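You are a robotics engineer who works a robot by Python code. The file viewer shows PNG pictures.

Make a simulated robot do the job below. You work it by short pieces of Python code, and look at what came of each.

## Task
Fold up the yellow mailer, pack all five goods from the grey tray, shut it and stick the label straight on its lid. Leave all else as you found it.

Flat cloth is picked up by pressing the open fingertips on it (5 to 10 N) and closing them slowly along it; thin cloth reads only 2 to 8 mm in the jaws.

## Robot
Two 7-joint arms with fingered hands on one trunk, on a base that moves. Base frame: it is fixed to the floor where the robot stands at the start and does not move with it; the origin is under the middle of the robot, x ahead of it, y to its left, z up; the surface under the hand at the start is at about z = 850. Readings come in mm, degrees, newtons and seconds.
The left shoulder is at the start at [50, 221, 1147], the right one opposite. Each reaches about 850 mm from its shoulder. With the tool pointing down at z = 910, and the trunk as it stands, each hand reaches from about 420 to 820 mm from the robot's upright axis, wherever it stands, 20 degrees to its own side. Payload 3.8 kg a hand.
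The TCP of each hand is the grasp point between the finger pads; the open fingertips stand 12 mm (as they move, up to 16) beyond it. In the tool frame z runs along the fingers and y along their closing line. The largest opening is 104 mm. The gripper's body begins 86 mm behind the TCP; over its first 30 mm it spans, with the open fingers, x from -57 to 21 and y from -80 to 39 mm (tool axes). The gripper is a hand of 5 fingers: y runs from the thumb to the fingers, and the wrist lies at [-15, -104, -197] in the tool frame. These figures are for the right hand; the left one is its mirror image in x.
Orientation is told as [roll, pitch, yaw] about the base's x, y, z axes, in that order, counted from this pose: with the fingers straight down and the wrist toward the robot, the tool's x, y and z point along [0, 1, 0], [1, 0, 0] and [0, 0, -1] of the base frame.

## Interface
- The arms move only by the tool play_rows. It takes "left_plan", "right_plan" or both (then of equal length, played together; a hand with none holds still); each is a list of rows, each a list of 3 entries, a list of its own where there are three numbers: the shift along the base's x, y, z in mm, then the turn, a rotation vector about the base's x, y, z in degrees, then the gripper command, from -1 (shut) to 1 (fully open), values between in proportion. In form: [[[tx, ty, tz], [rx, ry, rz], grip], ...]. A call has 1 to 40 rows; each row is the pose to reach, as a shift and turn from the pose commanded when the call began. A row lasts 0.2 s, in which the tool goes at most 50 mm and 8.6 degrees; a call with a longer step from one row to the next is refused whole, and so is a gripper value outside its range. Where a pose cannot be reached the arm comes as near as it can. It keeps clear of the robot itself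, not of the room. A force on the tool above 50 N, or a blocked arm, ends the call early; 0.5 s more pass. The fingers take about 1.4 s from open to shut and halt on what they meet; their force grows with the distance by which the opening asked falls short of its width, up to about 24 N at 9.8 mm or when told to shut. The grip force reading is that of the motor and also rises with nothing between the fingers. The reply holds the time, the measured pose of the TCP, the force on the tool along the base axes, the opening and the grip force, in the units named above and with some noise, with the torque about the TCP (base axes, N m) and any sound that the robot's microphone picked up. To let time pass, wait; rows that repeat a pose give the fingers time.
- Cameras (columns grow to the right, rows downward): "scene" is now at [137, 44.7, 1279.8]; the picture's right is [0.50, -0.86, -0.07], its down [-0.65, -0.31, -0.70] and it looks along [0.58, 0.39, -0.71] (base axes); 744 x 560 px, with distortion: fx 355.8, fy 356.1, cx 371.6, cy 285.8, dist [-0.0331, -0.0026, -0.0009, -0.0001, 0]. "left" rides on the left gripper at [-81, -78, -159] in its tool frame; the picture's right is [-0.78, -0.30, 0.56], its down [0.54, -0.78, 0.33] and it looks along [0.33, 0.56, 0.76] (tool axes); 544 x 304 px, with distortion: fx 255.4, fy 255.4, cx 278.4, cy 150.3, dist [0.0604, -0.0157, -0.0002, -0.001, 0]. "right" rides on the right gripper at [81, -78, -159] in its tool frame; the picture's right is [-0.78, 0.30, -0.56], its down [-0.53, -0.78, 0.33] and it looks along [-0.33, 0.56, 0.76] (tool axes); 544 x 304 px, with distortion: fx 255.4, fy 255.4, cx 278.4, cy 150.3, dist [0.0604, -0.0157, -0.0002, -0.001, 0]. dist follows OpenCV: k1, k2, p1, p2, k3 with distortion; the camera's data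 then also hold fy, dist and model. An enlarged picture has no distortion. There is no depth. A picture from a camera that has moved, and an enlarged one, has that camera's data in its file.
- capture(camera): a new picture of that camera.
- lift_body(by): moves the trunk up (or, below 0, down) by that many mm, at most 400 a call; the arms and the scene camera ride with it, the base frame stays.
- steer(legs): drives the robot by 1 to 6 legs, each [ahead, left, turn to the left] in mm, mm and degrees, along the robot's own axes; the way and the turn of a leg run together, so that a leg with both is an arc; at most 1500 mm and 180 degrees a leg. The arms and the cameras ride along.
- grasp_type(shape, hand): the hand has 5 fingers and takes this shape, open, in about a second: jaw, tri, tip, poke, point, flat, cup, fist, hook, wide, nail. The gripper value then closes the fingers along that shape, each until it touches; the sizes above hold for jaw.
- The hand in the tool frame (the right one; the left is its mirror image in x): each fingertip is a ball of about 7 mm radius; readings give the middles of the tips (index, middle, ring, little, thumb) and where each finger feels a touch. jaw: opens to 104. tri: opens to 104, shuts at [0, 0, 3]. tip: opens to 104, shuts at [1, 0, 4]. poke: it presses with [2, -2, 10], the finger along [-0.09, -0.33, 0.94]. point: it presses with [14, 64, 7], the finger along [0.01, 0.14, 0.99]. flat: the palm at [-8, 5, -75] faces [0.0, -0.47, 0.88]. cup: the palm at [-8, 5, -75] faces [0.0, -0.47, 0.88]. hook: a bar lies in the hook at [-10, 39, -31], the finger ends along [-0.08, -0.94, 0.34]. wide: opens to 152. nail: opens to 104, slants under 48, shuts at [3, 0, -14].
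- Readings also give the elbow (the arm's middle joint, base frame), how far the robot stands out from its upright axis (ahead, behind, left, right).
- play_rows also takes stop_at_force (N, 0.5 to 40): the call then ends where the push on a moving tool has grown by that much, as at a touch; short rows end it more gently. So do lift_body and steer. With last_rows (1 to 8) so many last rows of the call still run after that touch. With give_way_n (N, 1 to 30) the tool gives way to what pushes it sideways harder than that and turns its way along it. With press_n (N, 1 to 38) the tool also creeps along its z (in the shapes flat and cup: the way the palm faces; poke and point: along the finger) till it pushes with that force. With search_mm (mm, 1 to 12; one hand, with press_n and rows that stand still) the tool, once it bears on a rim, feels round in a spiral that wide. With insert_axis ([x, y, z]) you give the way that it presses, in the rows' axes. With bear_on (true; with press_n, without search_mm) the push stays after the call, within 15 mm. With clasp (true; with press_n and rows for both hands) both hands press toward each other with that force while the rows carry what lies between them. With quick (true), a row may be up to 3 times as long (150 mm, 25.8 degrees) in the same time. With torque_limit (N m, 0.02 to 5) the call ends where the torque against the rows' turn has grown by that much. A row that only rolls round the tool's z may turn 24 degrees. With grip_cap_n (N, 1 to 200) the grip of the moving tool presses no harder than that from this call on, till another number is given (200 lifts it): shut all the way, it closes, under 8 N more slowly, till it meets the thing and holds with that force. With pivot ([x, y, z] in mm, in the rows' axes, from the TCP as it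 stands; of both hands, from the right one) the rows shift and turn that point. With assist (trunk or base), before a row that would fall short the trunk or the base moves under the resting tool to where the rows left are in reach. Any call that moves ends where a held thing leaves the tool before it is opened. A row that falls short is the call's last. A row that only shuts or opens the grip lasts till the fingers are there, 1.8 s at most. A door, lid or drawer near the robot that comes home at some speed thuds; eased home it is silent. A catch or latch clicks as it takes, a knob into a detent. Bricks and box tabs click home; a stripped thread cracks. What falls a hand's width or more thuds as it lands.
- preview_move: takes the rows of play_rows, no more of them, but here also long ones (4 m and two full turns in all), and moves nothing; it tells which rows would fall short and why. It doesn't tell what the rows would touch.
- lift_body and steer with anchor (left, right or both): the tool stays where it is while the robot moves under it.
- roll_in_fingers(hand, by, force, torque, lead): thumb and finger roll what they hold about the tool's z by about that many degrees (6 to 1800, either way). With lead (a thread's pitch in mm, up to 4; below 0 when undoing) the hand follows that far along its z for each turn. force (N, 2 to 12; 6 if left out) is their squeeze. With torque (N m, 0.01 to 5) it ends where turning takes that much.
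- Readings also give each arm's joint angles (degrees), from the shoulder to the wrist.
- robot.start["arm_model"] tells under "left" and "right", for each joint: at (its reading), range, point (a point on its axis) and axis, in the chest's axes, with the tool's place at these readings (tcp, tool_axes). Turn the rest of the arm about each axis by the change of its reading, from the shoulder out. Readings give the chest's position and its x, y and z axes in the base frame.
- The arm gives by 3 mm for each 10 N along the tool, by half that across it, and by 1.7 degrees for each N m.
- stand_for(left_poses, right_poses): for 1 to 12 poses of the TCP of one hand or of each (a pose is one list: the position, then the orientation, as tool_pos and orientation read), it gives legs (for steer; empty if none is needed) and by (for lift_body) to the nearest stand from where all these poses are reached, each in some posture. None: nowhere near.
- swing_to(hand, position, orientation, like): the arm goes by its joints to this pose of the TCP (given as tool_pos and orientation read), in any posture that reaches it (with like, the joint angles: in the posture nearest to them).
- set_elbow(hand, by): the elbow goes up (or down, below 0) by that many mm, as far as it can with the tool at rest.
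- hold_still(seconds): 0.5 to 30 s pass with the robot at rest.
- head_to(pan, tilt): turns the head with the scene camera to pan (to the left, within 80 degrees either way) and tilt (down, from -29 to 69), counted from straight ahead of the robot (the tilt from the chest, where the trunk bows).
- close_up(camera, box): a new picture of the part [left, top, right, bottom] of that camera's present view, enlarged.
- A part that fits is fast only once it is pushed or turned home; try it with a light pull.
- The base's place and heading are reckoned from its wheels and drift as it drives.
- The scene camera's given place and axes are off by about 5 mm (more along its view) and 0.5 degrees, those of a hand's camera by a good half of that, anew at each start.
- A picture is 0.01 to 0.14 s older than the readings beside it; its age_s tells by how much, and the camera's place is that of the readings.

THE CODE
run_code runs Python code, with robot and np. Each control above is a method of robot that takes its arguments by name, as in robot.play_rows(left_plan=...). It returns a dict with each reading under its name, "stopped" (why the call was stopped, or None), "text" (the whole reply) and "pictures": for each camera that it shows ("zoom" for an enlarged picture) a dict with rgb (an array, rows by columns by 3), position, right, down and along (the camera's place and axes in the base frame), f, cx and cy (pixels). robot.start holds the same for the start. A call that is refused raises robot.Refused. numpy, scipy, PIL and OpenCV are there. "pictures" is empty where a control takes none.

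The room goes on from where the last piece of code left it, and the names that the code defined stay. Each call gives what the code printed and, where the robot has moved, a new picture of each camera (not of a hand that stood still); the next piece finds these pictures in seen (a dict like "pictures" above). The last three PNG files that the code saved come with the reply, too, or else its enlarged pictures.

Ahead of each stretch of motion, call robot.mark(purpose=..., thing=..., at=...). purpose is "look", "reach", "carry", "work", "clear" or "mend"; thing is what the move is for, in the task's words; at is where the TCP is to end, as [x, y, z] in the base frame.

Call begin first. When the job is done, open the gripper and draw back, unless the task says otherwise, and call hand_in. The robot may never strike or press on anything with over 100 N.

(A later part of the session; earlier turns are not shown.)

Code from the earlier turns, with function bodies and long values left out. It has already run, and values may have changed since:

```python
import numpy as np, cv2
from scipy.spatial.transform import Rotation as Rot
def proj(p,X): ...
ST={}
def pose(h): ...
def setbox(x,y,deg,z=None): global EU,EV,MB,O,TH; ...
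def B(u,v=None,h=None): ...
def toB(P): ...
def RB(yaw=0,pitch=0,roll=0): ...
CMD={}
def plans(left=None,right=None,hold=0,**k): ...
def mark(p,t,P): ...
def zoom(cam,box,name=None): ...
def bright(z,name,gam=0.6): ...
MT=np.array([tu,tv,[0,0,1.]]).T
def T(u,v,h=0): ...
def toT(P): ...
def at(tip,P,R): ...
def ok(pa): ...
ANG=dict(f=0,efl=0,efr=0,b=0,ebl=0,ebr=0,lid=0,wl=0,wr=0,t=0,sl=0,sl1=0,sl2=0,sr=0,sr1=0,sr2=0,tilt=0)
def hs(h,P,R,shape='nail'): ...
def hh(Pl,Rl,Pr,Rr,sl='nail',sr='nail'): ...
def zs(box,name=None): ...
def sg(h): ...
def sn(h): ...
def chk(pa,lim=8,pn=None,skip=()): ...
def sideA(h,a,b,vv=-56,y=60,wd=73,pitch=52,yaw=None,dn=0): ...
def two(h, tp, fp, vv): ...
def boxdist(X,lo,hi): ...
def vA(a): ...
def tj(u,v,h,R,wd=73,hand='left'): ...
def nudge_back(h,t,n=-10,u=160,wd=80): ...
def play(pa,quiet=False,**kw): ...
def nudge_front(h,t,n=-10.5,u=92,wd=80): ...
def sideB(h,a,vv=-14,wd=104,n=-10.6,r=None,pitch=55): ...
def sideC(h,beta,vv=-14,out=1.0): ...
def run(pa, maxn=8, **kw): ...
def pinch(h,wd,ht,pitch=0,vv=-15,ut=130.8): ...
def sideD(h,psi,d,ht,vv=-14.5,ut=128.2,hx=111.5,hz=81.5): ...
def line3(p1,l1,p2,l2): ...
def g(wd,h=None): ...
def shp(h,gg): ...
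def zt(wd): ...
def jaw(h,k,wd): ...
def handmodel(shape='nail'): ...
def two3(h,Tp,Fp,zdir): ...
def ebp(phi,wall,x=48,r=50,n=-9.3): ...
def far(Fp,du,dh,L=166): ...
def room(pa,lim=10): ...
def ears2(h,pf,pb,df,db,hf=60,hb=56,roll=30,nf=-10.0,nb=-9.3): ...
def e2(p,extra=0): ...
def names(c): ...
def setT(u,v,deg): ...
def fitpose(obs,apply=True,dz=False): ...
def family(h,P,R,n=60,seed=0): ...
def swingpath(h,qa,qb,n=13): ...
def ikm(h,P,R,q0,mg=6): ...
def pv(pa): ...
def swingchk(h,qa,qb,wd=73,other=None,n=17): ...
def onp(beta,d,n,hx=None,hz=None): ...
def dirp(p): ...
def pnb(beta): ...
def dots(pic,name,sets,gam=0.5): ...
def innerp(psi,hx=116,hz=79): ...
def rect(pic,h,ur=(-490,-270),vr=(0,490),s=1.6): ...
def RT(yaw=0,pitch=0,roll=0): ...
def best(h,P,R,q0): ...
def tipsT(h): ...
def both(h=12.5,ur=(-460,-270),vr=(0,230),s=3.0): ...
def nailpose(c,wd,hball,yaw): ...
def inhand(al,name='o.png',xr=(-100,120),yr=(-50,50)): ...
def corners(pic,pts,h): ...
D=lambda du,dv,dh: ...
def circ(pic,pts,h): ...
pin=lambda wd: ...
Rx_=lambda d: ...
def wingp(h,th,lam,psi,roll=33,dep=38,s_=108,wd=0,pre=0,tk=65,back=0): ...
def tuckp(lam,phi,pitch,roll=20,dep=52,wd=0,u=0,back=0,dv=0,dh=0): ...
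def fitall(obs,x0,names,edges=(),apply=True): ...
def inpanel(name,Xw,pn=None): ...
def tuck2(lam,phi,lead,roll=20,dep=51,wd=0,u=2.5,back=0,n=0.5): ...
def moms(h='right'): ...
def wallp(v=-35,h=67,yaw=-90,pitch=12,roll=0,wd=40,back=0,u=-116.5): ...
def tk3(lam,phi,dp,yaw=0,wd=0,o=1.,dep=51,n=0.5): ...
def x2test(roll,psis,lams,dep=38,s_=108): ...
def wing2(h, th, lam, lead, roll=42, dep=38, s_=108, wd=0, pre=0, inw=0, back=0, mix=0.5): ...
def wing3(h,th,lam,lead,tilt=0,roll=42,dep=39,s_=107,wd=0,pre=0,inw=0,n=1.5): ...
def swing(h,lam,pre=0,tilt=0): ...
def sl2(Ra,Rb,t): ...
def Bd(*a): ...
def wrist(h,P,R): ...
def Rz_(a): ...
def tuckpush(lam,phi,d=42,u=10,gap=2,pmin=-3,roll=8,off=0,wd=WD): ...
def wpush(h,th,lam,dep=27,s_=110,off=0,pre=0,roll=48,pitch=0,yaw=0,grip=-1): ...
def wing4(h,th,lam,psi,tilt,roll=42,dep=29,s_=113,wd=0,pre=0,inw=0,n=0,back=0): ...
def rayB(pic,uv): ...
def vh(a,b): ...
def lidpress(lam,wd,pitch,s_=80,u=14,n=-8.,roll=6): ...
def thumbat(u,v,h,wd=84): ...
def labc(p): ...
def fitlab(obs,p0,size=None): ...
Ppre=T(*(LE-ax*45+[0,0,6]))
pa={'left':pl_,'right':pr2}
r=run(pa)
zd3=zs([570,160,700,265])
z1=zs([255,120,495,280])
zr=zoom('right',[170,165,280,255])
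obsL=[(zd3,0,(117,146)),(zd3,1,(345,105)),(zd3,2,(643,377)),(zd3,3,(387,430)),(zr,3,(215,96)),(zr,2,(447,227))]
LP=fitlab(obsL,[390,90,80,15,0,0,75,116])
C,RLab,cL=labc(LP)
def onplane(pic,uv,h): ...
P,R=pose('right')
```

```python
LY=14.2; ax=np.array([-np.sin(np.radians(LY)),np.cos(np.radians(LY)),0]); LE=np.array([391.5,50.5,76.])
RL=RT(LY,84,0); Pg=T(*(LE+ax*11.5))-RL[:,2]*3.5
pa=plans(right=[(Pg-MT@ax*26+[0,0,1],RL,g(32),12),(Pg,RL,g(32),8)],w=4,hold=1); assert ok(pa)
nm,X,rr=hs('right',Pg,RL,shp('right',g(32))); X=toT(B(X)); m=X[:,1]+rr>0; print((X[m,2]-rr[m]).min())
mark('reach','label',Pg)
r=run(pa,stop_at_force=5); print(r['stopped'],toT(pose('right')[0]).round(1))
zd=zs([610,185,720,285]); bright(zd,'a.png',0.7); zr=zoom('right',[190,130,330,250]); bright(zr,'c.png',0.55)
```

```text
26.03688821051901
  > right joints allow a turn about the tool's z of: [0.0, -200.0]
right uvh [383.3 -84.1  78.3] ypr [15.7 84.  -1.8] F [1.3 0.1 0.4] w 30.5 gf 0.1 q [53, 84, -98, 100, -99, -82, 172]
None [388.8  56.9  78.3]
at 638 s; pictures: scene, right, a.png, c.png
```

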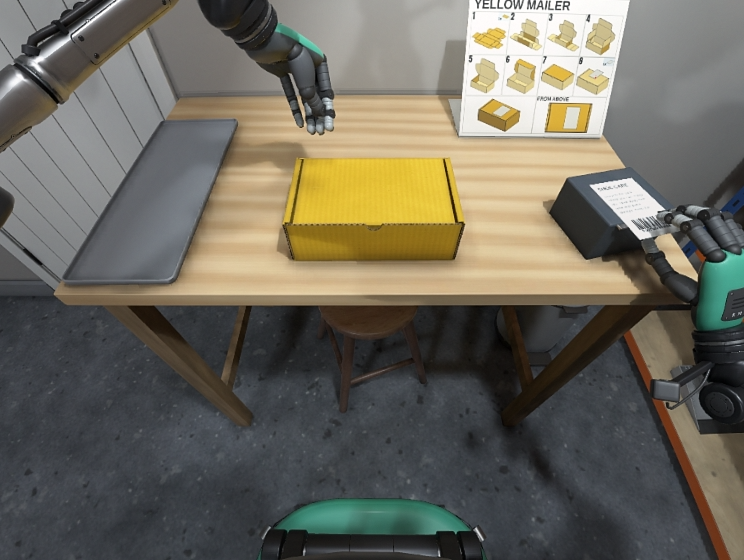

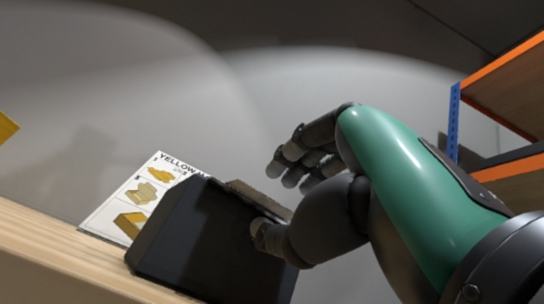

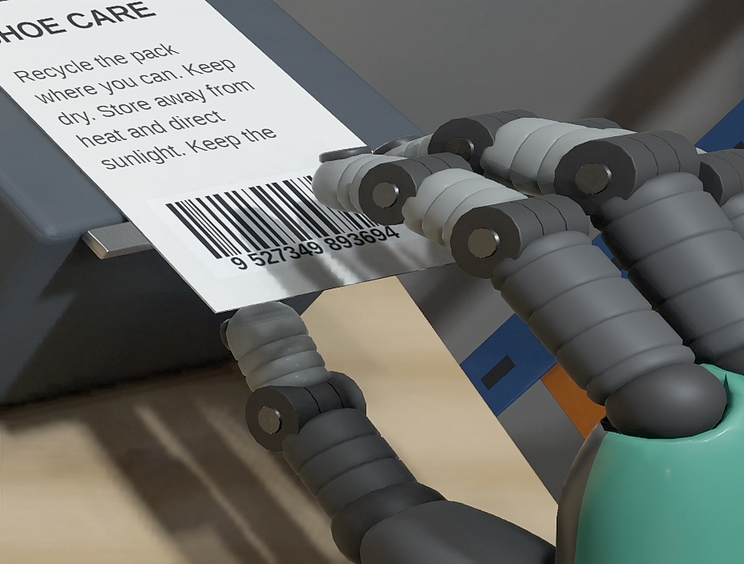

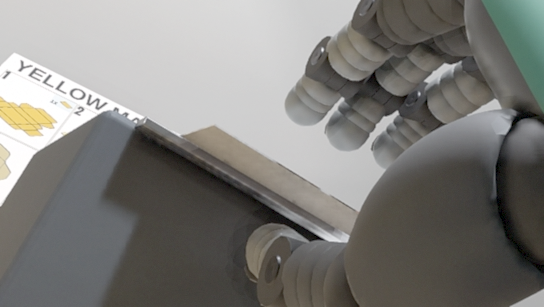

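```python
P,R=pose('right'); tp=[P+R@np.array(t) for t in ST['right_fingertips']]
print([np.ravel(proj(zd,t))[:2].round(0) for t in (tp[0],tp[4])],[np.ravel(proj(zr,t))[:2].round(0) for t in (tp[0],tp[4])], zd['f']/np.linalg.norm(P-np.array(zd['position'])))
C,RLab,cL=labc(LP); print('BL scene',np.ravel(proj(zd,C[3]))[:2].round(0),'hand',np.ravel(proj(zr,C[3]))[:2].round(0))
def raylsq(obs):
    A=np.zeros((3,3)); b=np.zeros(3)
    for pic,uv in obs:
        d=np.array(pic['along'])+np.array(pic['right'])*(uv[0]-pic['cx'])/pic['f']+np.array(pic['down'])*(uv[1]-pic['cy'])/pic['f']; d/=np.linalg.norm(d); M=np.eye(3)-np.outer(d,d); A+=M; b+=M@np.array(pic['position'])
    return np.linalg.solve(A,b)
os_=np.mean([np.ravel(proj(zd,tp[0]))[:2]-[342,182],np.ravel(proj(zd,tp[4]))[:2]-[262,338]],0); oh_=np.mean([np.ravel(proj(zr,tp[0]))[:2]-[308,103],np.ravel(proj(zr,tp[4]))[:2]-[272,250]],0); print(os_,oh_)
BL=raylsq([(zd,np.array([215,312])+os_),(zr,np.array([215,125])+oh_)]); print(toT(BL).round(1),'in tool',((BL-P)@R).round(1))
```

```text
[array([332., 174.]), array([244., 323.])] [array([313.,  94.]), array([279., 245.])] 3.142927511544378
BL scene [207. 316.] hand [227. 116.]
[-13.9 -11.4] [ 5.8 -7.3]
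[358.7  45.   75.5] in tool [32.1 -3.1 -4. ]
at 638 s; pictures: none, as the robot has not moved
```

```python
Pg2=CMD['right'][0]+MT@ax*4+[0,0,-2.5]
pa=plans(right=[(Pg2,RL,g(16),3),(Pg2,RL,-1)],hold=3); assert ok(pa)
mark('reach','label',Pg2)
r=run(pa,grip_cap_n=10); print(r['stopped'],r.get('heard'),ST['right_fingertips'])
zd=zs([580,165,720,285]); bright(zd,'a.png',0.7); zr=zoom('right',[190,130,330,250]); bright(zr,'c.png',0.55)
```

```text
> left_mean force: [-0.1, -0.04, -0.1]
  > right_mean force: [-0.03, -0.02, 3.12]
  > right_touch: [[4.5, -0.8, 5.3], [-10.7, -0.6, 4.1], [-28.1, -1.5, 1.2], -, [-0.3, -2.3, 2.1]]
  > right joints allow a turn about the tool's z of: [0.0, -100.0]
right uvh [382.6 -79.   75.5] ypr [16.1 84.2 -2.2] F [ 0.5 -0.1  3.7] w 0.1 gf 9.8 q [53, 84, -98, 99, -99, -82, 172]
None None [[7.1, 3.4, 4.8], [-11.4, 4.5, 4.0], [-27.7, 3.7, 0.1], [-42.1, 1.6, -12.2], [0.2, -6.7, 3.3]]
at 644 s; pictures: scene, right, a.png, c.png
```

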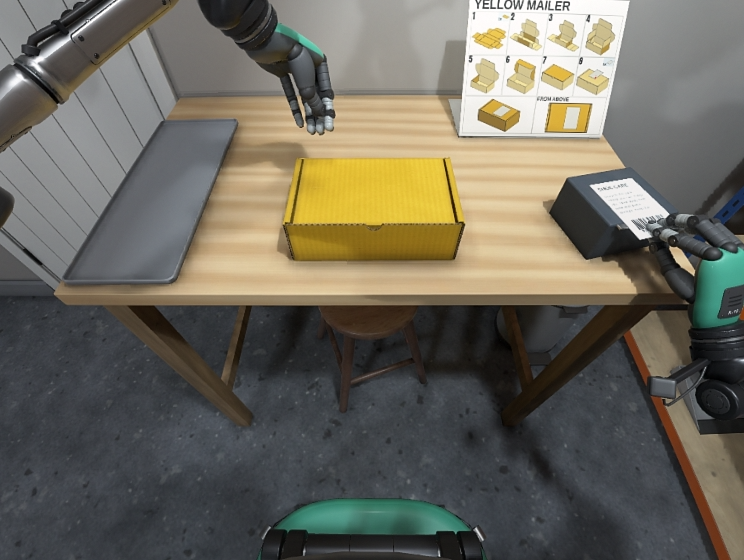

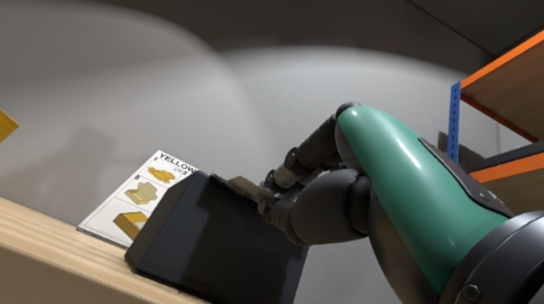

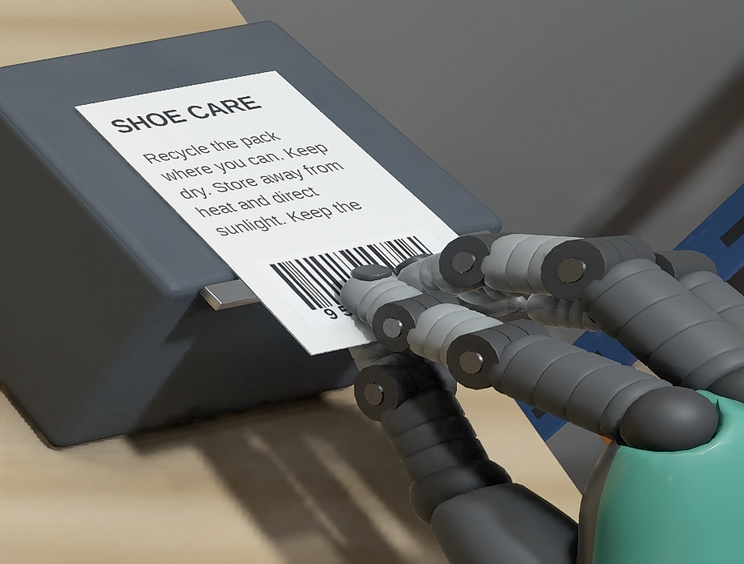

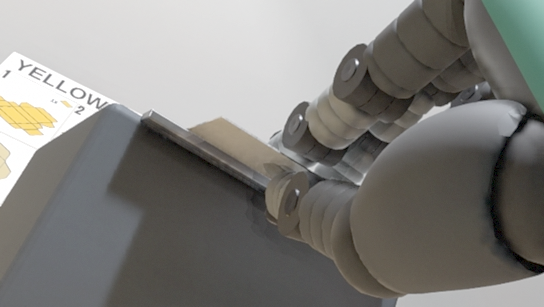

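```python
P1=Pg2+[0,0,3]-MT@ax*2; P2=Pg2+[0,0,14]-MT@ax*26
pa=plans(right=[(P1,RL,-1,3),(P2,RL,-1,5)],hold=2); assert ok(pa)
mark('carry','label',P2)
r=play(pa,stop_at_force=10); print(r['stopped'],r.get('heard'),ST['right_fingertips'])
zd=zs([580,165,720,285]); bright(zd,'a.png',0.7); zr=zoom('right',[190,130,330,250]); bright(zr,'c.png',0.55)
```

```text
> left_mean force: [0.31, 0.06, -0.38]
  > right_mean force: [-0.56, -0.08, -0.21]
  > right_touch: [[5.4, -1.7, 3.9], [-11.1, -0.2, 3.2], -, -, [0.8, -1.8, 3.6]]
  > right joints allow a turn about the tool's z of: [0.0, -200.0]
right uvh [ 388.7 -105.8   87.3] ypr [15.7 84.  -1.8] F [-1.2  0.2  0.5] w 0.1 gf 9.9 q [52, 89, -98, 104, -100, -83, 172]
None None [[4.8, 1.9, 3.7], [-10.3, 5.4, 3.5], [-27.7, 3.7, 0.1], [-42.1, 1.6, -12.2], [0.2, -6.7, 3.3]]
at 650 s; pictures: scene, right, a.png, c.png
```

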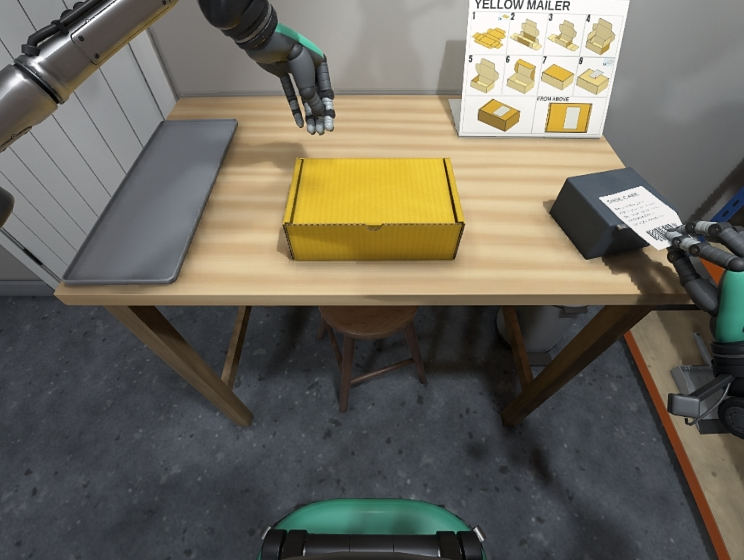

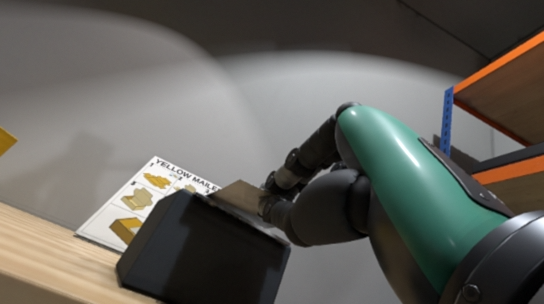

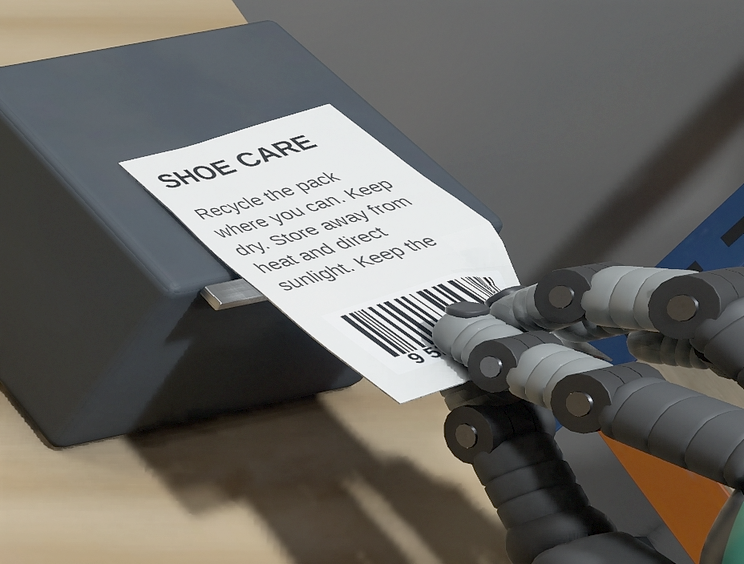

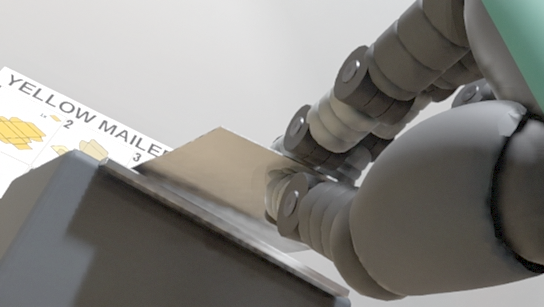

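```python
P3=Pg2+[0,0,45]-MT@ax*60; P4=T(372,-8,160)
pa=plans(right=[(P3,RL,-1,14),(P4,RT(LY-1,84,0),-1,20)],hold=3); assert ok(pa)
mark('carry','label',P4)
r=run(pa); print(r['stopped'],r.get('heard'),ST['right_fingertips'])
zd=zs([570,130,744,290]); bright(zd,'a.png',0.7); zr=zoom('right',[150,110,350,280]); bright(zr,'c.png',0.55)
```

```text
> left_mean force: [0.03, -0.24, 0.05]
  > right_mean force: [-0.29, -0.21, 0.22]
  > right_touch: [[5.6, -1.5, 4.2], [-11.2, -0.7, 4.2], -, -, [0.6, -2.0, 2.4]]
  > right joints allow a turn about the tool's z of: [10.0, -180.0]
right uvh [ 367.2 -149.8  159.8] ypr [15.  84.2 -1.7] F [ 0.3  0.2 -0.2] w 0.1 gf 9.8 q [13, 107, -62, 124, -94, -89, 167]
None None [[4.8, 1.9, 3.7], [-10.7, 5.4, 3.9], [-27.7, 3.7, 0.1], [-42.1, 1.6, -12.2], [0.4, -6.9, 2.9]]
at 657 s; pictures: scene, right, a.png, c.png
```

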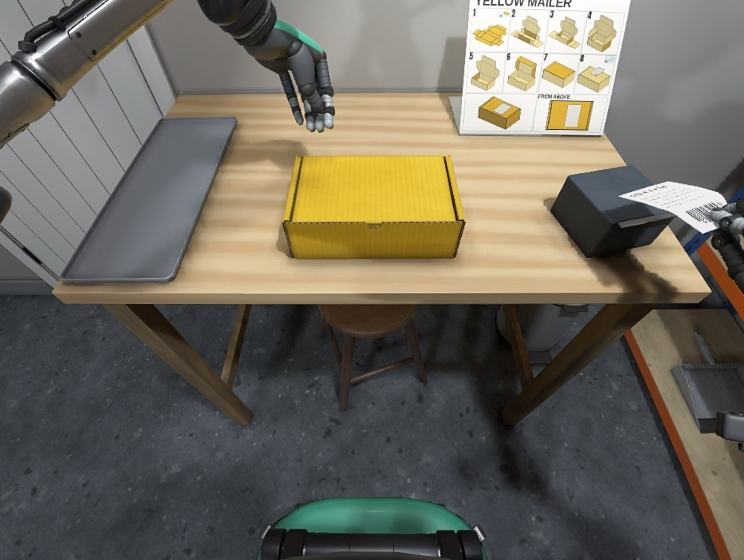

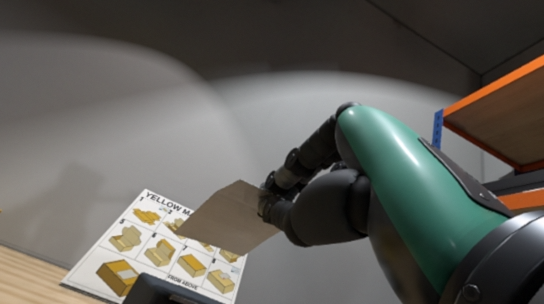

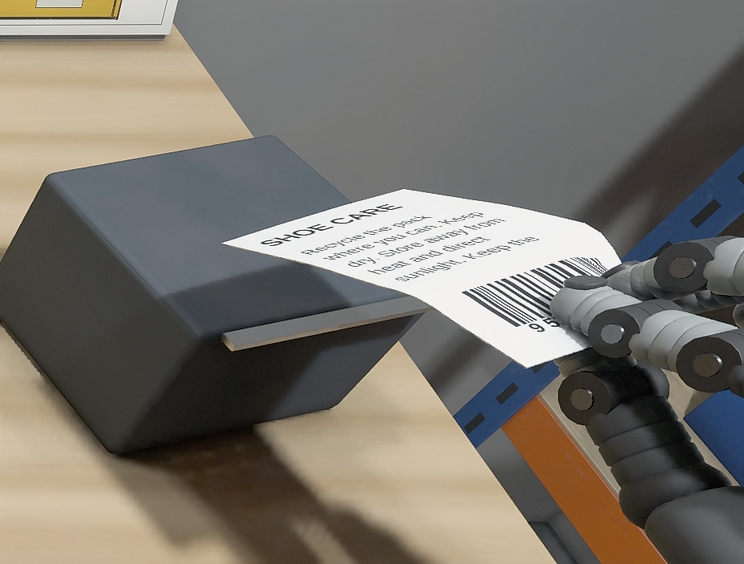

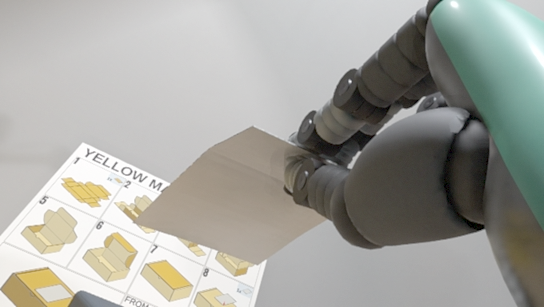

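```python
P,R=pose('right'); tp=[P+R@np.array(t) for t in ST['right_fingertips']]
print(np.ravel(proj(zd,tp[0]))[:2].round(0), os_*zd['f']/1600, zd['f'], zr['f'])
fs=zd['f']/(3.1429*np.linalg.norm(Pg-np.array(zd['position'])))
osc=np.ravel(proj(zd,tp[0]))[:2]-np.array([574,303]); ohc=oh_*zr['f']/(255.4*544/140*0.65)*0
print(osc)
pts={'TL':((222,243),(133,222)),'TR':((404,190),(257,265)),'BL':((527,368),(253,126)),'KL':((418,299),(209,149))}
LT={}
for k,(a,b) in pts.items():
    X=raylsq([(zd,np.array(a)+osc),(zr,np.array(b)+np.array([4,-5]))]); LT[k]=(X-P)@R; print(k,toT(X).round(1),'tool',LT[k].round(1))
print(np.linalg.norm(LT['TL']-LT['TR']),np.linalg.norm(LT['BL']-LT['KL']),np.linalg.norm(LT['TL']-LT['KL']))
e=LT['TL']-LT['TR']; print('roll',np.degrees(np.arctan2(e[1],e[0])),'yaw',np.degrees(np.arctan2(e[2],e[0])))
```

```text
[568. 302.] [-10.4  -8.5] 1191.1 466.9
[-5.7 -0.6]
TL [316.4  73.  118.7] tool [ 36.1 -31.5  96.2]
TR [388.   93.4 127. ] tool [-38.3 -23.1  98.7]
BL [343.4 -29.1 156.3] tool [ 33.2  -4.7 -12.6]
KL [333.1   6.6 151.2] tool [35.1 -6.  24.8]
74.8766440396084 37.501861051051414 75.79631241086899
roll -6.4329904874467685 yaw -1.9199217659532124
at 657 s; pictures: none, as the robot has not moved
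```

```python
z1=zs([255,120,495,280]); bright(z1,'a.png',0.8); zl=zoom('left',[230,60,544,304]); bright(zl,'b.png',0.7)
Rh=RB(-1.5,84,0)@Rot.from_euler('z',4,degrees=True).as_matrix()
print([ (MB.T@(Rh@LT[k])).round(1) for k in ('TL','TR','BL')])
Ph=B(19,-42,136)
pa=plans(right=[(T(290,20,160),RT(10,84,0),-1,36),(T(170,65,156),RT(4,84,0),-1,36),(B(60,-48,145),Rh,-1,28),(Ph,Rh,-1,14)],w=5,hold=3)
chk(pa); print(ok(pa))
```

```text
[array([-35.8,  93.7, -38.8]), array([ 39.1,  94.5, -35.9]), array([-33.8, -11.9,  -1. ])]
18 rows; near: {} hands (117, 'ttip', 'itip', 14)
True
at 661 s; pictures: scene, a.png, b.png
```

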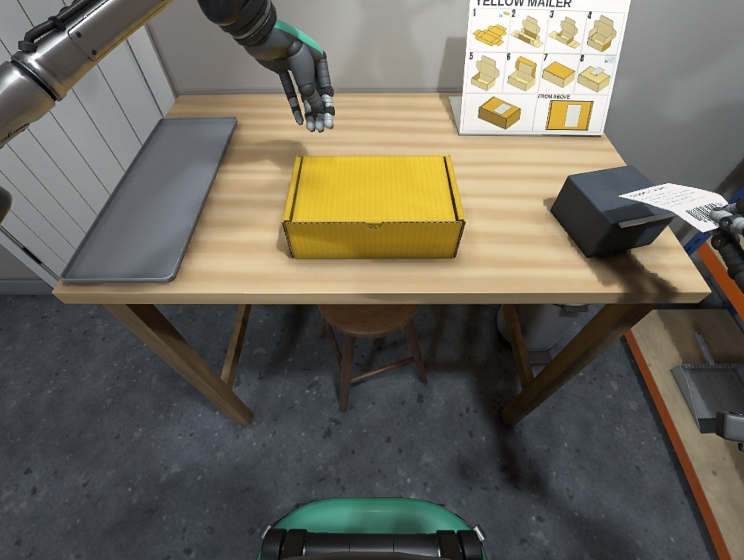

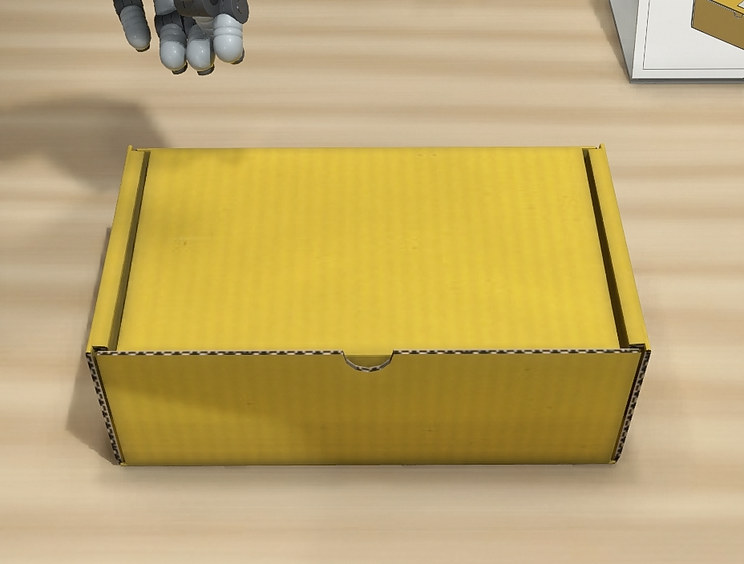

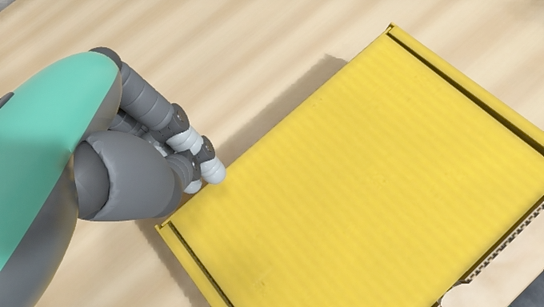

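```python
obs=[(z1,(128,146),(-122,75,81)),(z1,(603,145),(122,75,81)),(z1,(86,353),(-122,-75,81)),(z1,(651,351),(122,-75,81)),(z1,(118,465),(-122,-76,0)),(z1,(616,464),(122,-76,0)),(zl,(156,226),(-122,75,81)),(zl,(393,24),(122,75,81))]
x=fitall(obs,[],[])
Rh=RB(-1.5,84,0)@Rot.from_euler('z',5,degrees=True).as_matrix(); Ph=B(19,-40,134)
pa=plans(right=[(T(290,20,160),RT(10,84,0),-1,36),(T(170,65,156),RT(4,84,0),-1,36),(B(60,-48,145),Rh,-1,28),(Ph,Rh,-1,14)],w=5,hold=3); assert ok(pa)
mark('carry','label',Ph)
r=run(pa); print(r['stopped'],r.get('heard'))
z1=zs([320,110,460,250]); bright(z1,'a.png',0.9); zl=zoom('left',[330,60,544,304]); bright(zl,'b.png',0.9); zr=zoom('right',[120,130,340,304]); bright(zr,'c.png',0.6)
```

```text
pose [  5.3 138.3   0.7] {} res [-0.3, -1.7, 0.2, -2.1, 0.0, -1.7, -0.2, -1.9, 0.7, 3.2, -0.3, 2.6, -0.6, 1.0, 1.2, -0.1]
  > left_mean force: [-0.06, -0.06, -0.1]
  > right_mean force: [0.03, 0.03, -0.36]
  > right_touch: [[5.5, -2.5, 4.0], [-10.4, -0.1, 2.7], -, -, [0.7, -1.7, 3.1]]
  > right joints allow a turn about the tool's z of: [90.0, -300.0]
right uvh [ 18.3 -40.5 134.5] ypr [-41.   82.3  39.1] F [ 0.   0.4 -0.3] w 0.1 gf 9.9 q [29, 23, -63, 108, -92, -69, 101]
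None None
at 669 s; pictures: scene, right, a.png, b.png, c.png
```

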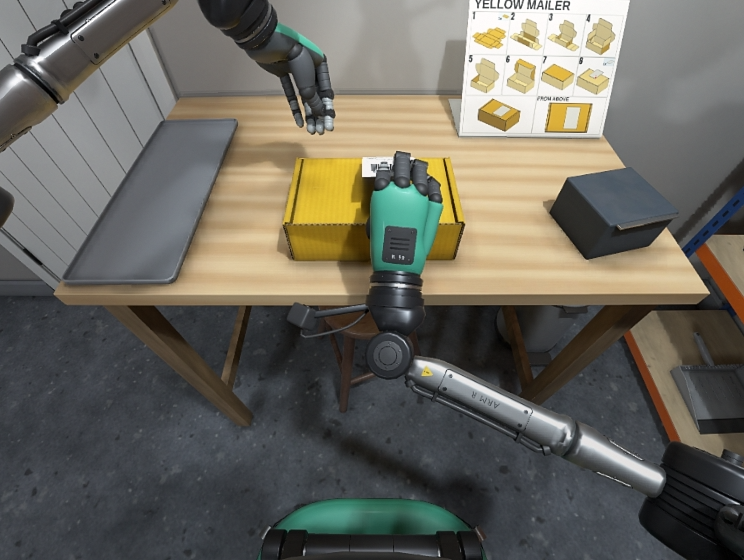

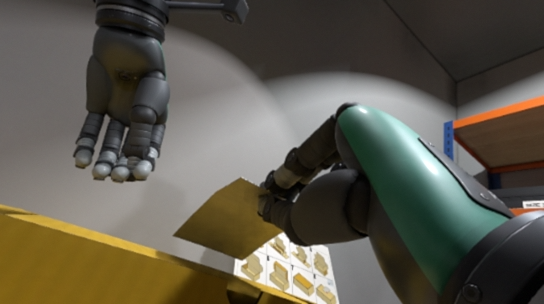

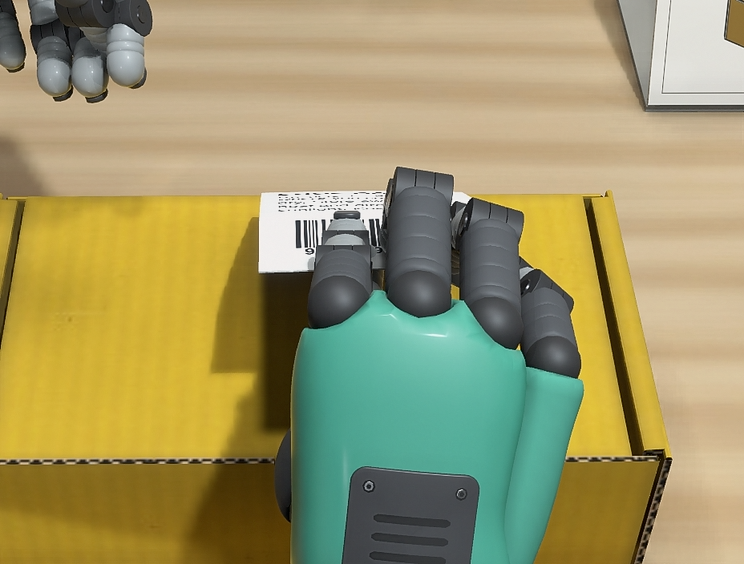

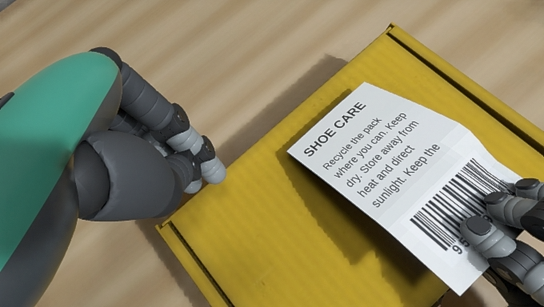

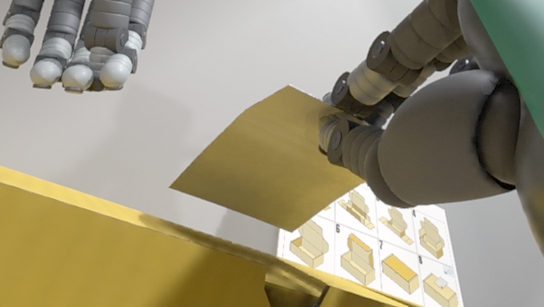

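```python
pts={'TL':[(zl,(287,151)),(zr,(169,187)),(z1,(259,192))],'TR':[(zl,(365,82)),(zr,(291,233))],'BL':[(zl,(459,295)),(zr,(288,85)),(z1,(258,273))],'KL':[(zl,(385,228)),(zr,(246,108))]}
LB={}
for k,o in pts.items():
    X=raylsq(o[:2]); LB[k]=toB(X); print(k,LB[k].round(1),[ (np.ravel(proj(p_,X))[:2]-uv).round(1).tolist() for p_,uv in o])
e=LB['TR']-LB['TL']; print('far edge',np.linalg.norm(e).round(1),'yaw',np.degrees(np.arctan2(e[1],e[0])).round(1),'roll',np.degrees(np.arctan2(e[2],e[0])).round(1))
e=LB['TL']-LB['BL']; print('left edge yaw',np.degrees(np.arctan2(-e[0],e[1])).round(1), np.linalg.norm(LB['TL']-LB['KL'])+np.linalg.norm(LB['KL']-LB['BL']))
# box back edge and right seam in the same left picture
a=toB(onplane(zl,(230,166),80)); b=toB(onplane(zl,(380,37),80)); print('hinge line',a.round(1),b.round(1),np.degrees(np.arctan2(b[1]-a[1],b[0]-a[0])).round(1))
a=toB(onplane(zl,(165,222),81)); b=toB(onplane(zl,(229,306),81)); print('left seam',a.round(1),b.round(1),np.degrees(np.arctan2(-(a[0]-b[0]),a[1]-b[1])).round(1))
a=toB(onplane(zl,(390,32),81)); b=toB(onplane(zl,(543,147),81)); print('right seam',a.round(1),b.round(1),np.degrees(np.arctan2(-(a[0]-b[0]),a[1]-b[1])).round(1))
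```

```text
TL [-16.6  54.1  92.9] [[-2.0, 1.1], [3.2, 0.4], [1.4, 1.6]]
TR [59.2 55.6 92.7] [[-3.6, 1.3], [4.3, -0.6]]
BL [-15.1 -50.3 134.9] [[-6.1, 0.3], [6.6, -0.7], [1.5, 1.4]]
KL [-15.5 -11.9 129.7] [[-3.1, 0.9], [3.7, 0.1]]
far edge 75.9 yaw 1.1 roll -0.2
left edge yaw 0.9 114.33842802577193
hinge line [-51.6  74.   80. ] [106.   74.7  80. ] 0.3
left seam [-114.3   73.5   81. ] [-112.3    4.3   81. ] 1.7
right seam [113.9  72.4  81. ] [113.9 -50.9  81. ] -0.0
at 669 s; pictures: none, as the robot has not moved
```

```python
def Rlab(p): return RB(-2.0,p,0)@Rot.from_euler('z',5,degrees=True).as_matrix()
print(toB(CMD['right'][0]).round(1))
wr=[(B(17,-37.5,121),Rlab(84),-1,4),(B(17,-39.5,113),Rlab(76),-1,3),(B(17,-41,107),Rlab(69),-1,3)]
RP=RB(-4,-6,-7); MID=np.array(ST['left_fingertips'][1],float); print(ST['left_fingertips'])
def lpress(u,v,h): return (at(MID,B(u,v,h),RP),RP,-1)
print([toB(lpress(20,42,86)[0]+RP@np.array(t)).round(1) for t in ST['left_fingertips']])
pr_=plans(right=wr,w=3)['right']; pl_=plans(left=[lpress(-20,55,130)+(12,),lpress(19,43,106)+(8,)],w=4)['left']
N=max(len(pr_),len(pl_))+2; pr_+=[pr_[-1]]*(N-len(pr_)); pl_+=[pl_[-1]]*(N-len(pl_))
pa={'left':pl_,'right':pr_}; ANG.update(lid=92,t=89); chk(pa,lim=12); assert ok(pa)
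print(hh(*lpress(19,43,86)[:2],*wr[-1][:2],shp('left',-1),shp('right',g(30))))
mark('carry','label',wr[-1][0])
r=run(pa); print(r['stopped'],r.get('heard'))
zl=zoom('left',[230,100,544,304]); bright(zl,'b.png',0.9); zr=zoom('right',[120,110,340,284]); bright(zr,'c.png',0.6)
```

```text
[ 19. -40. 134.]
[[-4.9, -1.3, 2.4], [12.0, 2.0, 2.5], [26.7, 3.2, 0.0], [42.6, 4.5, -11.9], [2.2, 12.1, -4.1]]
[array([36.5, 37.8, 88.5]), array([20., 42., 86.]), array([ 5.2, 44.3, 86.6]), array([-11.8,  47.8,  96.2]), array([29.7, 52.2, 92.6])]
15 rows; near: {('r', 'thb', 'f'): (5.4, 4)} hands (43, 'thb', 'fin', 12)
(19, 'thb', 'itip')
  > left_mean force: [-0.16, 0.3, 0.07]
  > right_mean force: [-0.41, -0.49, 0.09]
  > right_touch: [[5.7, -1.8, 3.5], [-10.6, 0.3, 3.2], -, -, [0.9, -2.6, 2.3]]
  > left joints allow a turn about the tool's z of: [90.0, -70.0]
  > right joints allow a turn about the tool's z of: [70.0, -330.0]
left uvh [ 31.   38.4 110.6] ypr [-4.  -6.  -6.9] F [ 0.6 -0.3 -0.5] w 0.0 gf 24.3 q [91, 18, -78, 79, 59, -77, 60]
right uvh [ 15.  -42.5 109. ] ypr [-15.6  68.7  12.6] F [-0.8 -0.1  0.7] w 0.1 gf 10.0 q [26, 22, -60, 114, -76, -67, 87]
None None
at 675 s; pictures: scene, right, left, b.png, c.png
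```

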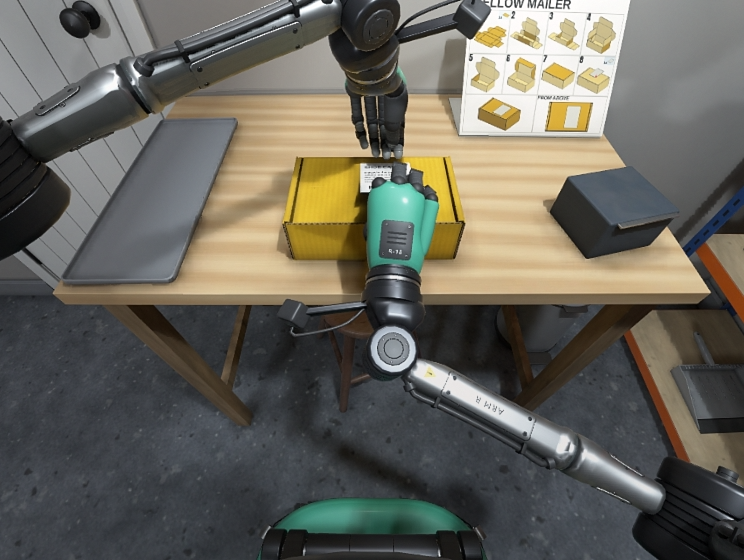

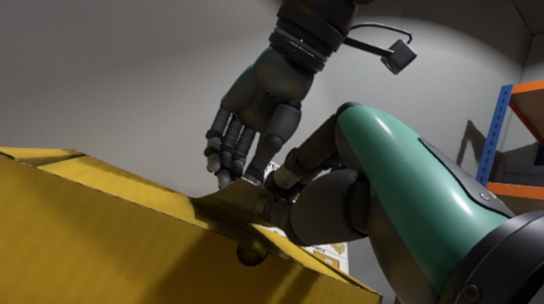

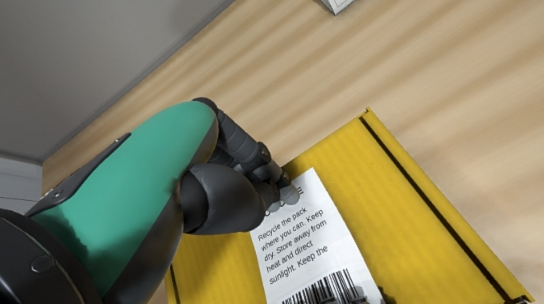

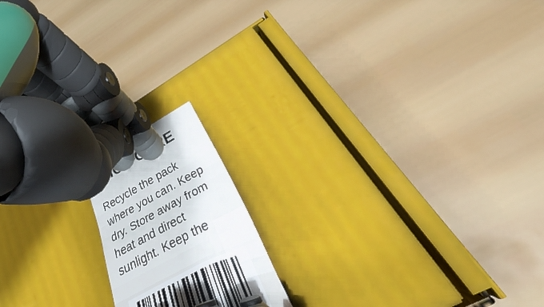

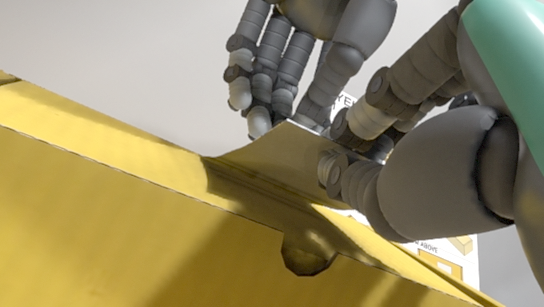

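```python
z1=zs([345,140,435,210]); bright(z1,'a.png',1.0)
for nm,uv in (('TR',(189.5,101)),('far edge',(152,123)),('right edge',(220,155)),('left edge',(93,205))): print(nm,toB(onplane(zl,uv,79.5)).round(1))
a=toB(onplane(zl,(138,100),80)); b=toB(onplane(zl,(252,26),80)); print('hinge',a.round(1),b.round(1))
a=toB(onplane(zl,(254,29),79)); b=toB(onplane(zl,(460,296),76)); print('seam',a.round(1),b.round(1))
```

```text
TR [60.1 58.1 79.5]
far edge [34.8 59.  79.5]
right edge [59.6 23.5 79.5]
left edge [-18.7  35.7  79.5]
hinge [33.7 76.1 80. ] [111.5  75.7  80. ]
seam [111.5  74.   79. ] [112.  -68.6  76. ]
at 677 s; pictures: a.png
```

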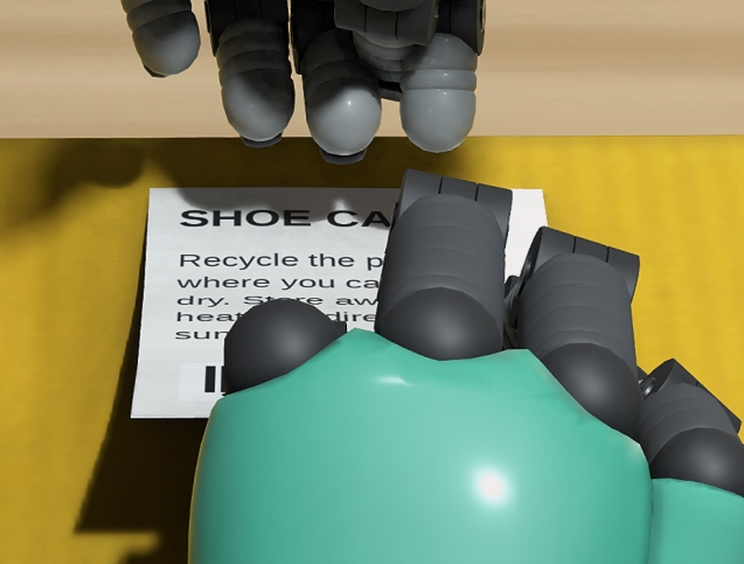

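```python
print(toB(onplane(z1,(149,187.5),79.5)).round(1),toB(onplane(z1,(542,189.5),79.5)).round(1),toB(onplane(z1,(131,418),110)).round(1))
pa=plans(left=[lpress(19,43,79)+(4,)],hold=1); assert ok(pa)
mark('work','label',lpress(19,43,85)[0])
r=play(pa,stop_at_force=8); print(r['stopped'],r.get('heard'))
P,R=pose('left'); print([toB(P+R@np.array(t)).round(1) for t in ST['left_fingertips']],(MB.T@ST['left_wrist_force']).round(1))
zl=zoom('left',[230,100,544,304]); bright(zl,'b.png',0.9); zr=zoom('right',[120,110,340,284]); bright(zr,'c.png',0.6)
```

```text
[-17.   56.4  79.5] [59.3 55.3 79.5] [-18.3 -49.2 110. ]
  > left_touch: [-, -, [31.4, 0.8, 6.4], -, -]
  > right_touch: [[6.5, -1.8, 2.8], [-12.6, 0.2, 3.4], -, -, [1.1, -2.0, 2.9]]
  > left joints allow a turn about the tool's z of: [90.0, -70.0]
  > stopped in row 10 (left hand): the force on the tool changed by as much as was asked; the commanded pose now lies on the row's line, as far along as the tool got
STOPPED stopped in row 10 (left hand): the force on the tool changed by as much as was asked; the commanded pose now lies on the row's line, as far along as the tool got
left uvh [31.1 41.  88.5] ypr [-4.  -5.7 -6.8] F [-1.5 -0.6  2.6] w 0.0 gf 24.2 q [89, 17, -78, 79, 57, -75, 61]
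stopped in row 10 (left hand): the force on the tool changed by as much as was asked; the commanded pose now lies on the row's line, as far along as the tool got None
[array([37.8, 39.3, 86.2]), array([19.5, 42.2, 85. ]), array([ 4.9, 45.7, 85. ]), array([-12.1,  49.2,  94.8]), array([29.3, 53.6, 91.1])] [-1.5 -0.6  2.6]
at 684 s; pictures: scene, left, b.png, c.png
```

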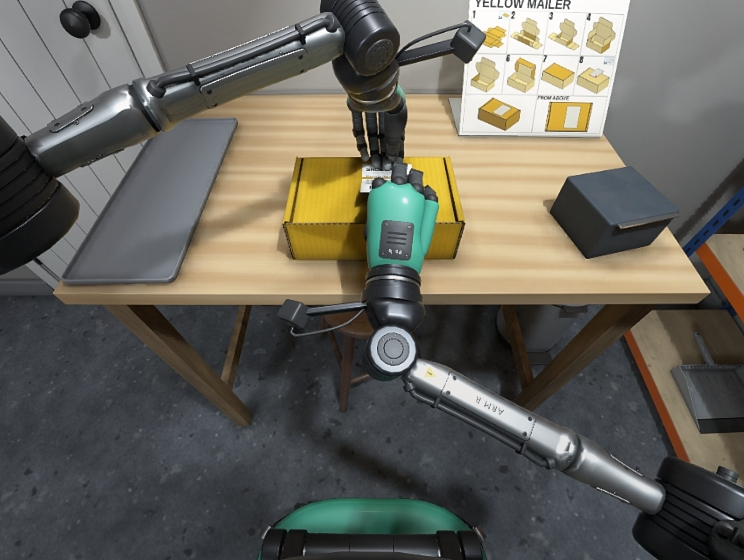

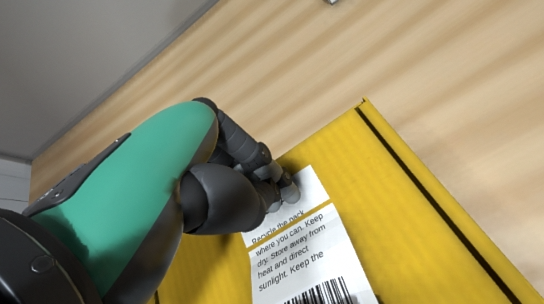

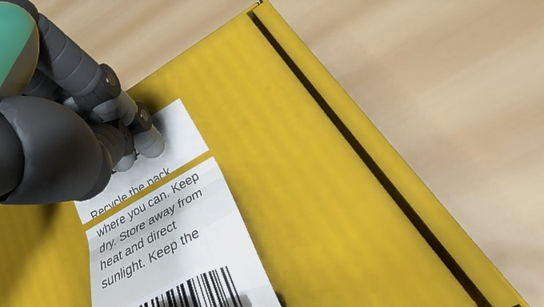

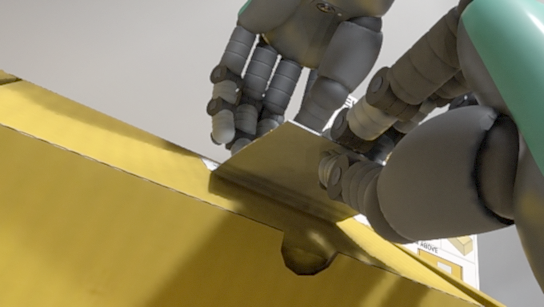

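```python
Pc,Rc_=CMD['right'][:2]; Pl=CMD['left'][0]
wr=[(Pc+Rc_[:,1]*8,Rc_,g(18),3),(Pc+Rc_[:,1]*8+Bd(0,-14,-1),Rc_,g(18),5),(Pc+Rc_[:,1]*8+Bd(0,-52,-4),Rc_,g(18),12)]
pr_=plans(right=wr,hold=2)['right']; pa={'right':pr_,'left':[(Pl+[0,0,-1.0],RP,-1)]*len(pr_)}; assert ok(pa)
chk({'right':pr_},lim=6)
mark('clear','label',wr[-1][0])
r=run(pa); print(r['stopped'],r.get('heard'))
zl=zoom('left',[230,100,544,304]); bright(zl,'b.png',0.9); zr=zoom('right',[120,110,340,284]); bright(zr,'c.png',0.6); z1=zs([325,130,455,240]); bright(z1,'a.png',1.0)
```

```text
13 rows; near: {} hands (18, 'thb', 'itip', 3)
  > left_mean force: [-1.1, 0.0, 3.17]
  > left_touch: [-, -, [30.9, -1.0, 6.2], -, -]
  > right_mean force: [-0.4, -0.29, -0.04]
  > right_touch: [-, -, -, -, [0.2, -10.9, 4.3]]
  > left joints allow a turn about the tool's z of: [90.0, -70.0]
  > right joints allow a turn about the tool's z of: [80.0, -320.0]
right uvh [ 16.1 -89.6 112.6] ypr [-15.6  68.8  12.7] F [-1.1  0.2  0. ] w 16.1 gf 0.1 q [20, 24, -62, 121, -80, -70, 85]
left uvh [30.6 41.5 87.7] ypr [-4.1 -6.1 -7.2] F [0.3 0.  3.7] w 0.0 gf 23.8 q [89, 17, -78, 78, 57, -75, 60]
None None
at 689 s; pictures: scene, right, b.png, c.png, a.png
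```

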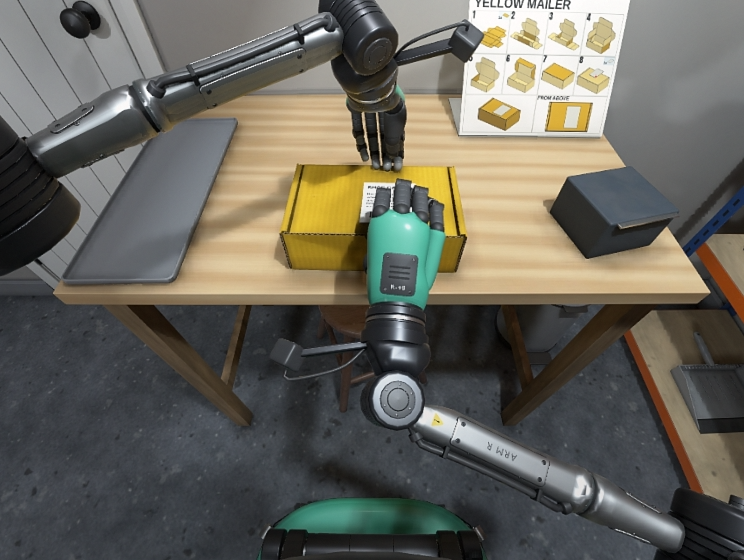

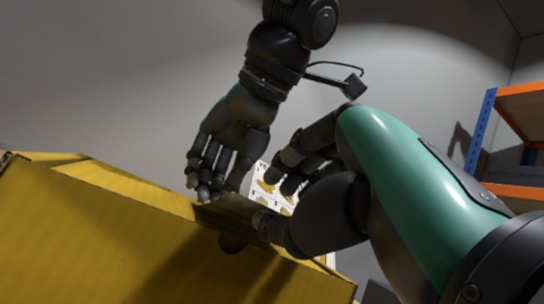

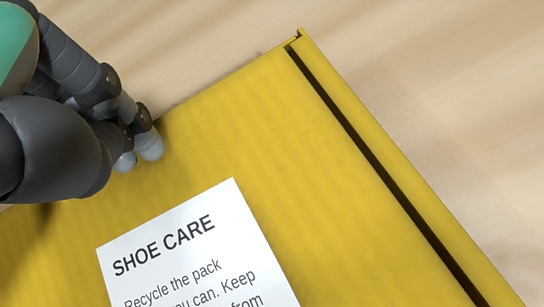

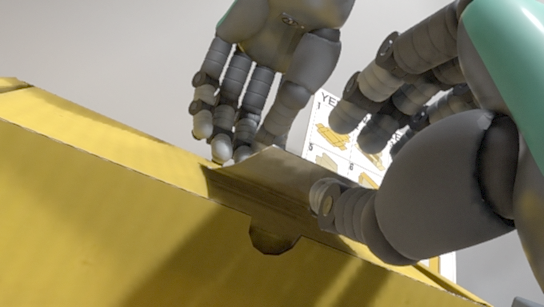

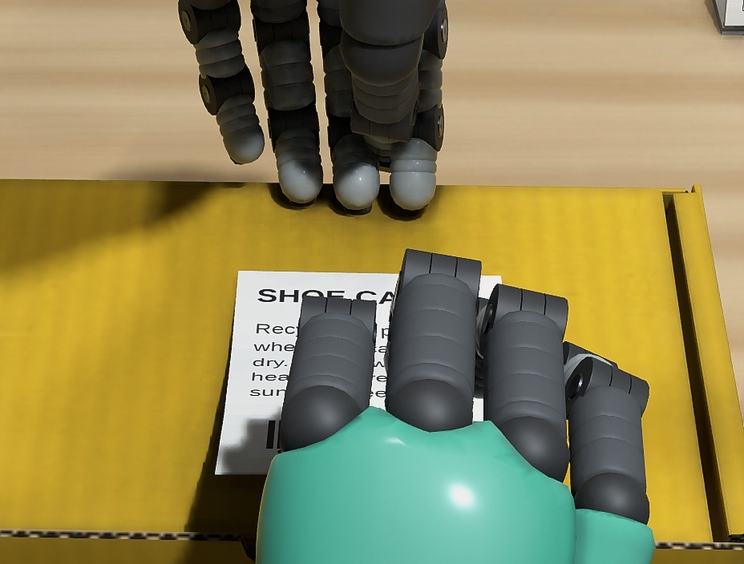

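```python
zr=zoom('right',[180,170,300,250]); bright(zr,'c.png',0.45)
zl=zoom('left',[260,180,460,304]); bright(zl,'b.png',1.0)
z1=zs([255,120,495,290]); bright(z1,'a.png',0.9)
print(ST['right_fingertips'],ST['right_mean force'],ST['right_wrist_torque'])
```

```text
[[4.3, 17.1, 3.9], [-10.3, 16.4, 3.8], [-28.3, 15.8, -0.2], [-43.7, 18.1, -11.9], [0.0, -17.9, 4.2]] [-0.4, -0.29, -0.04] [0.01, -0.02, -0.01]
at 689 s; pictures: c.png, b.png, a.png
```

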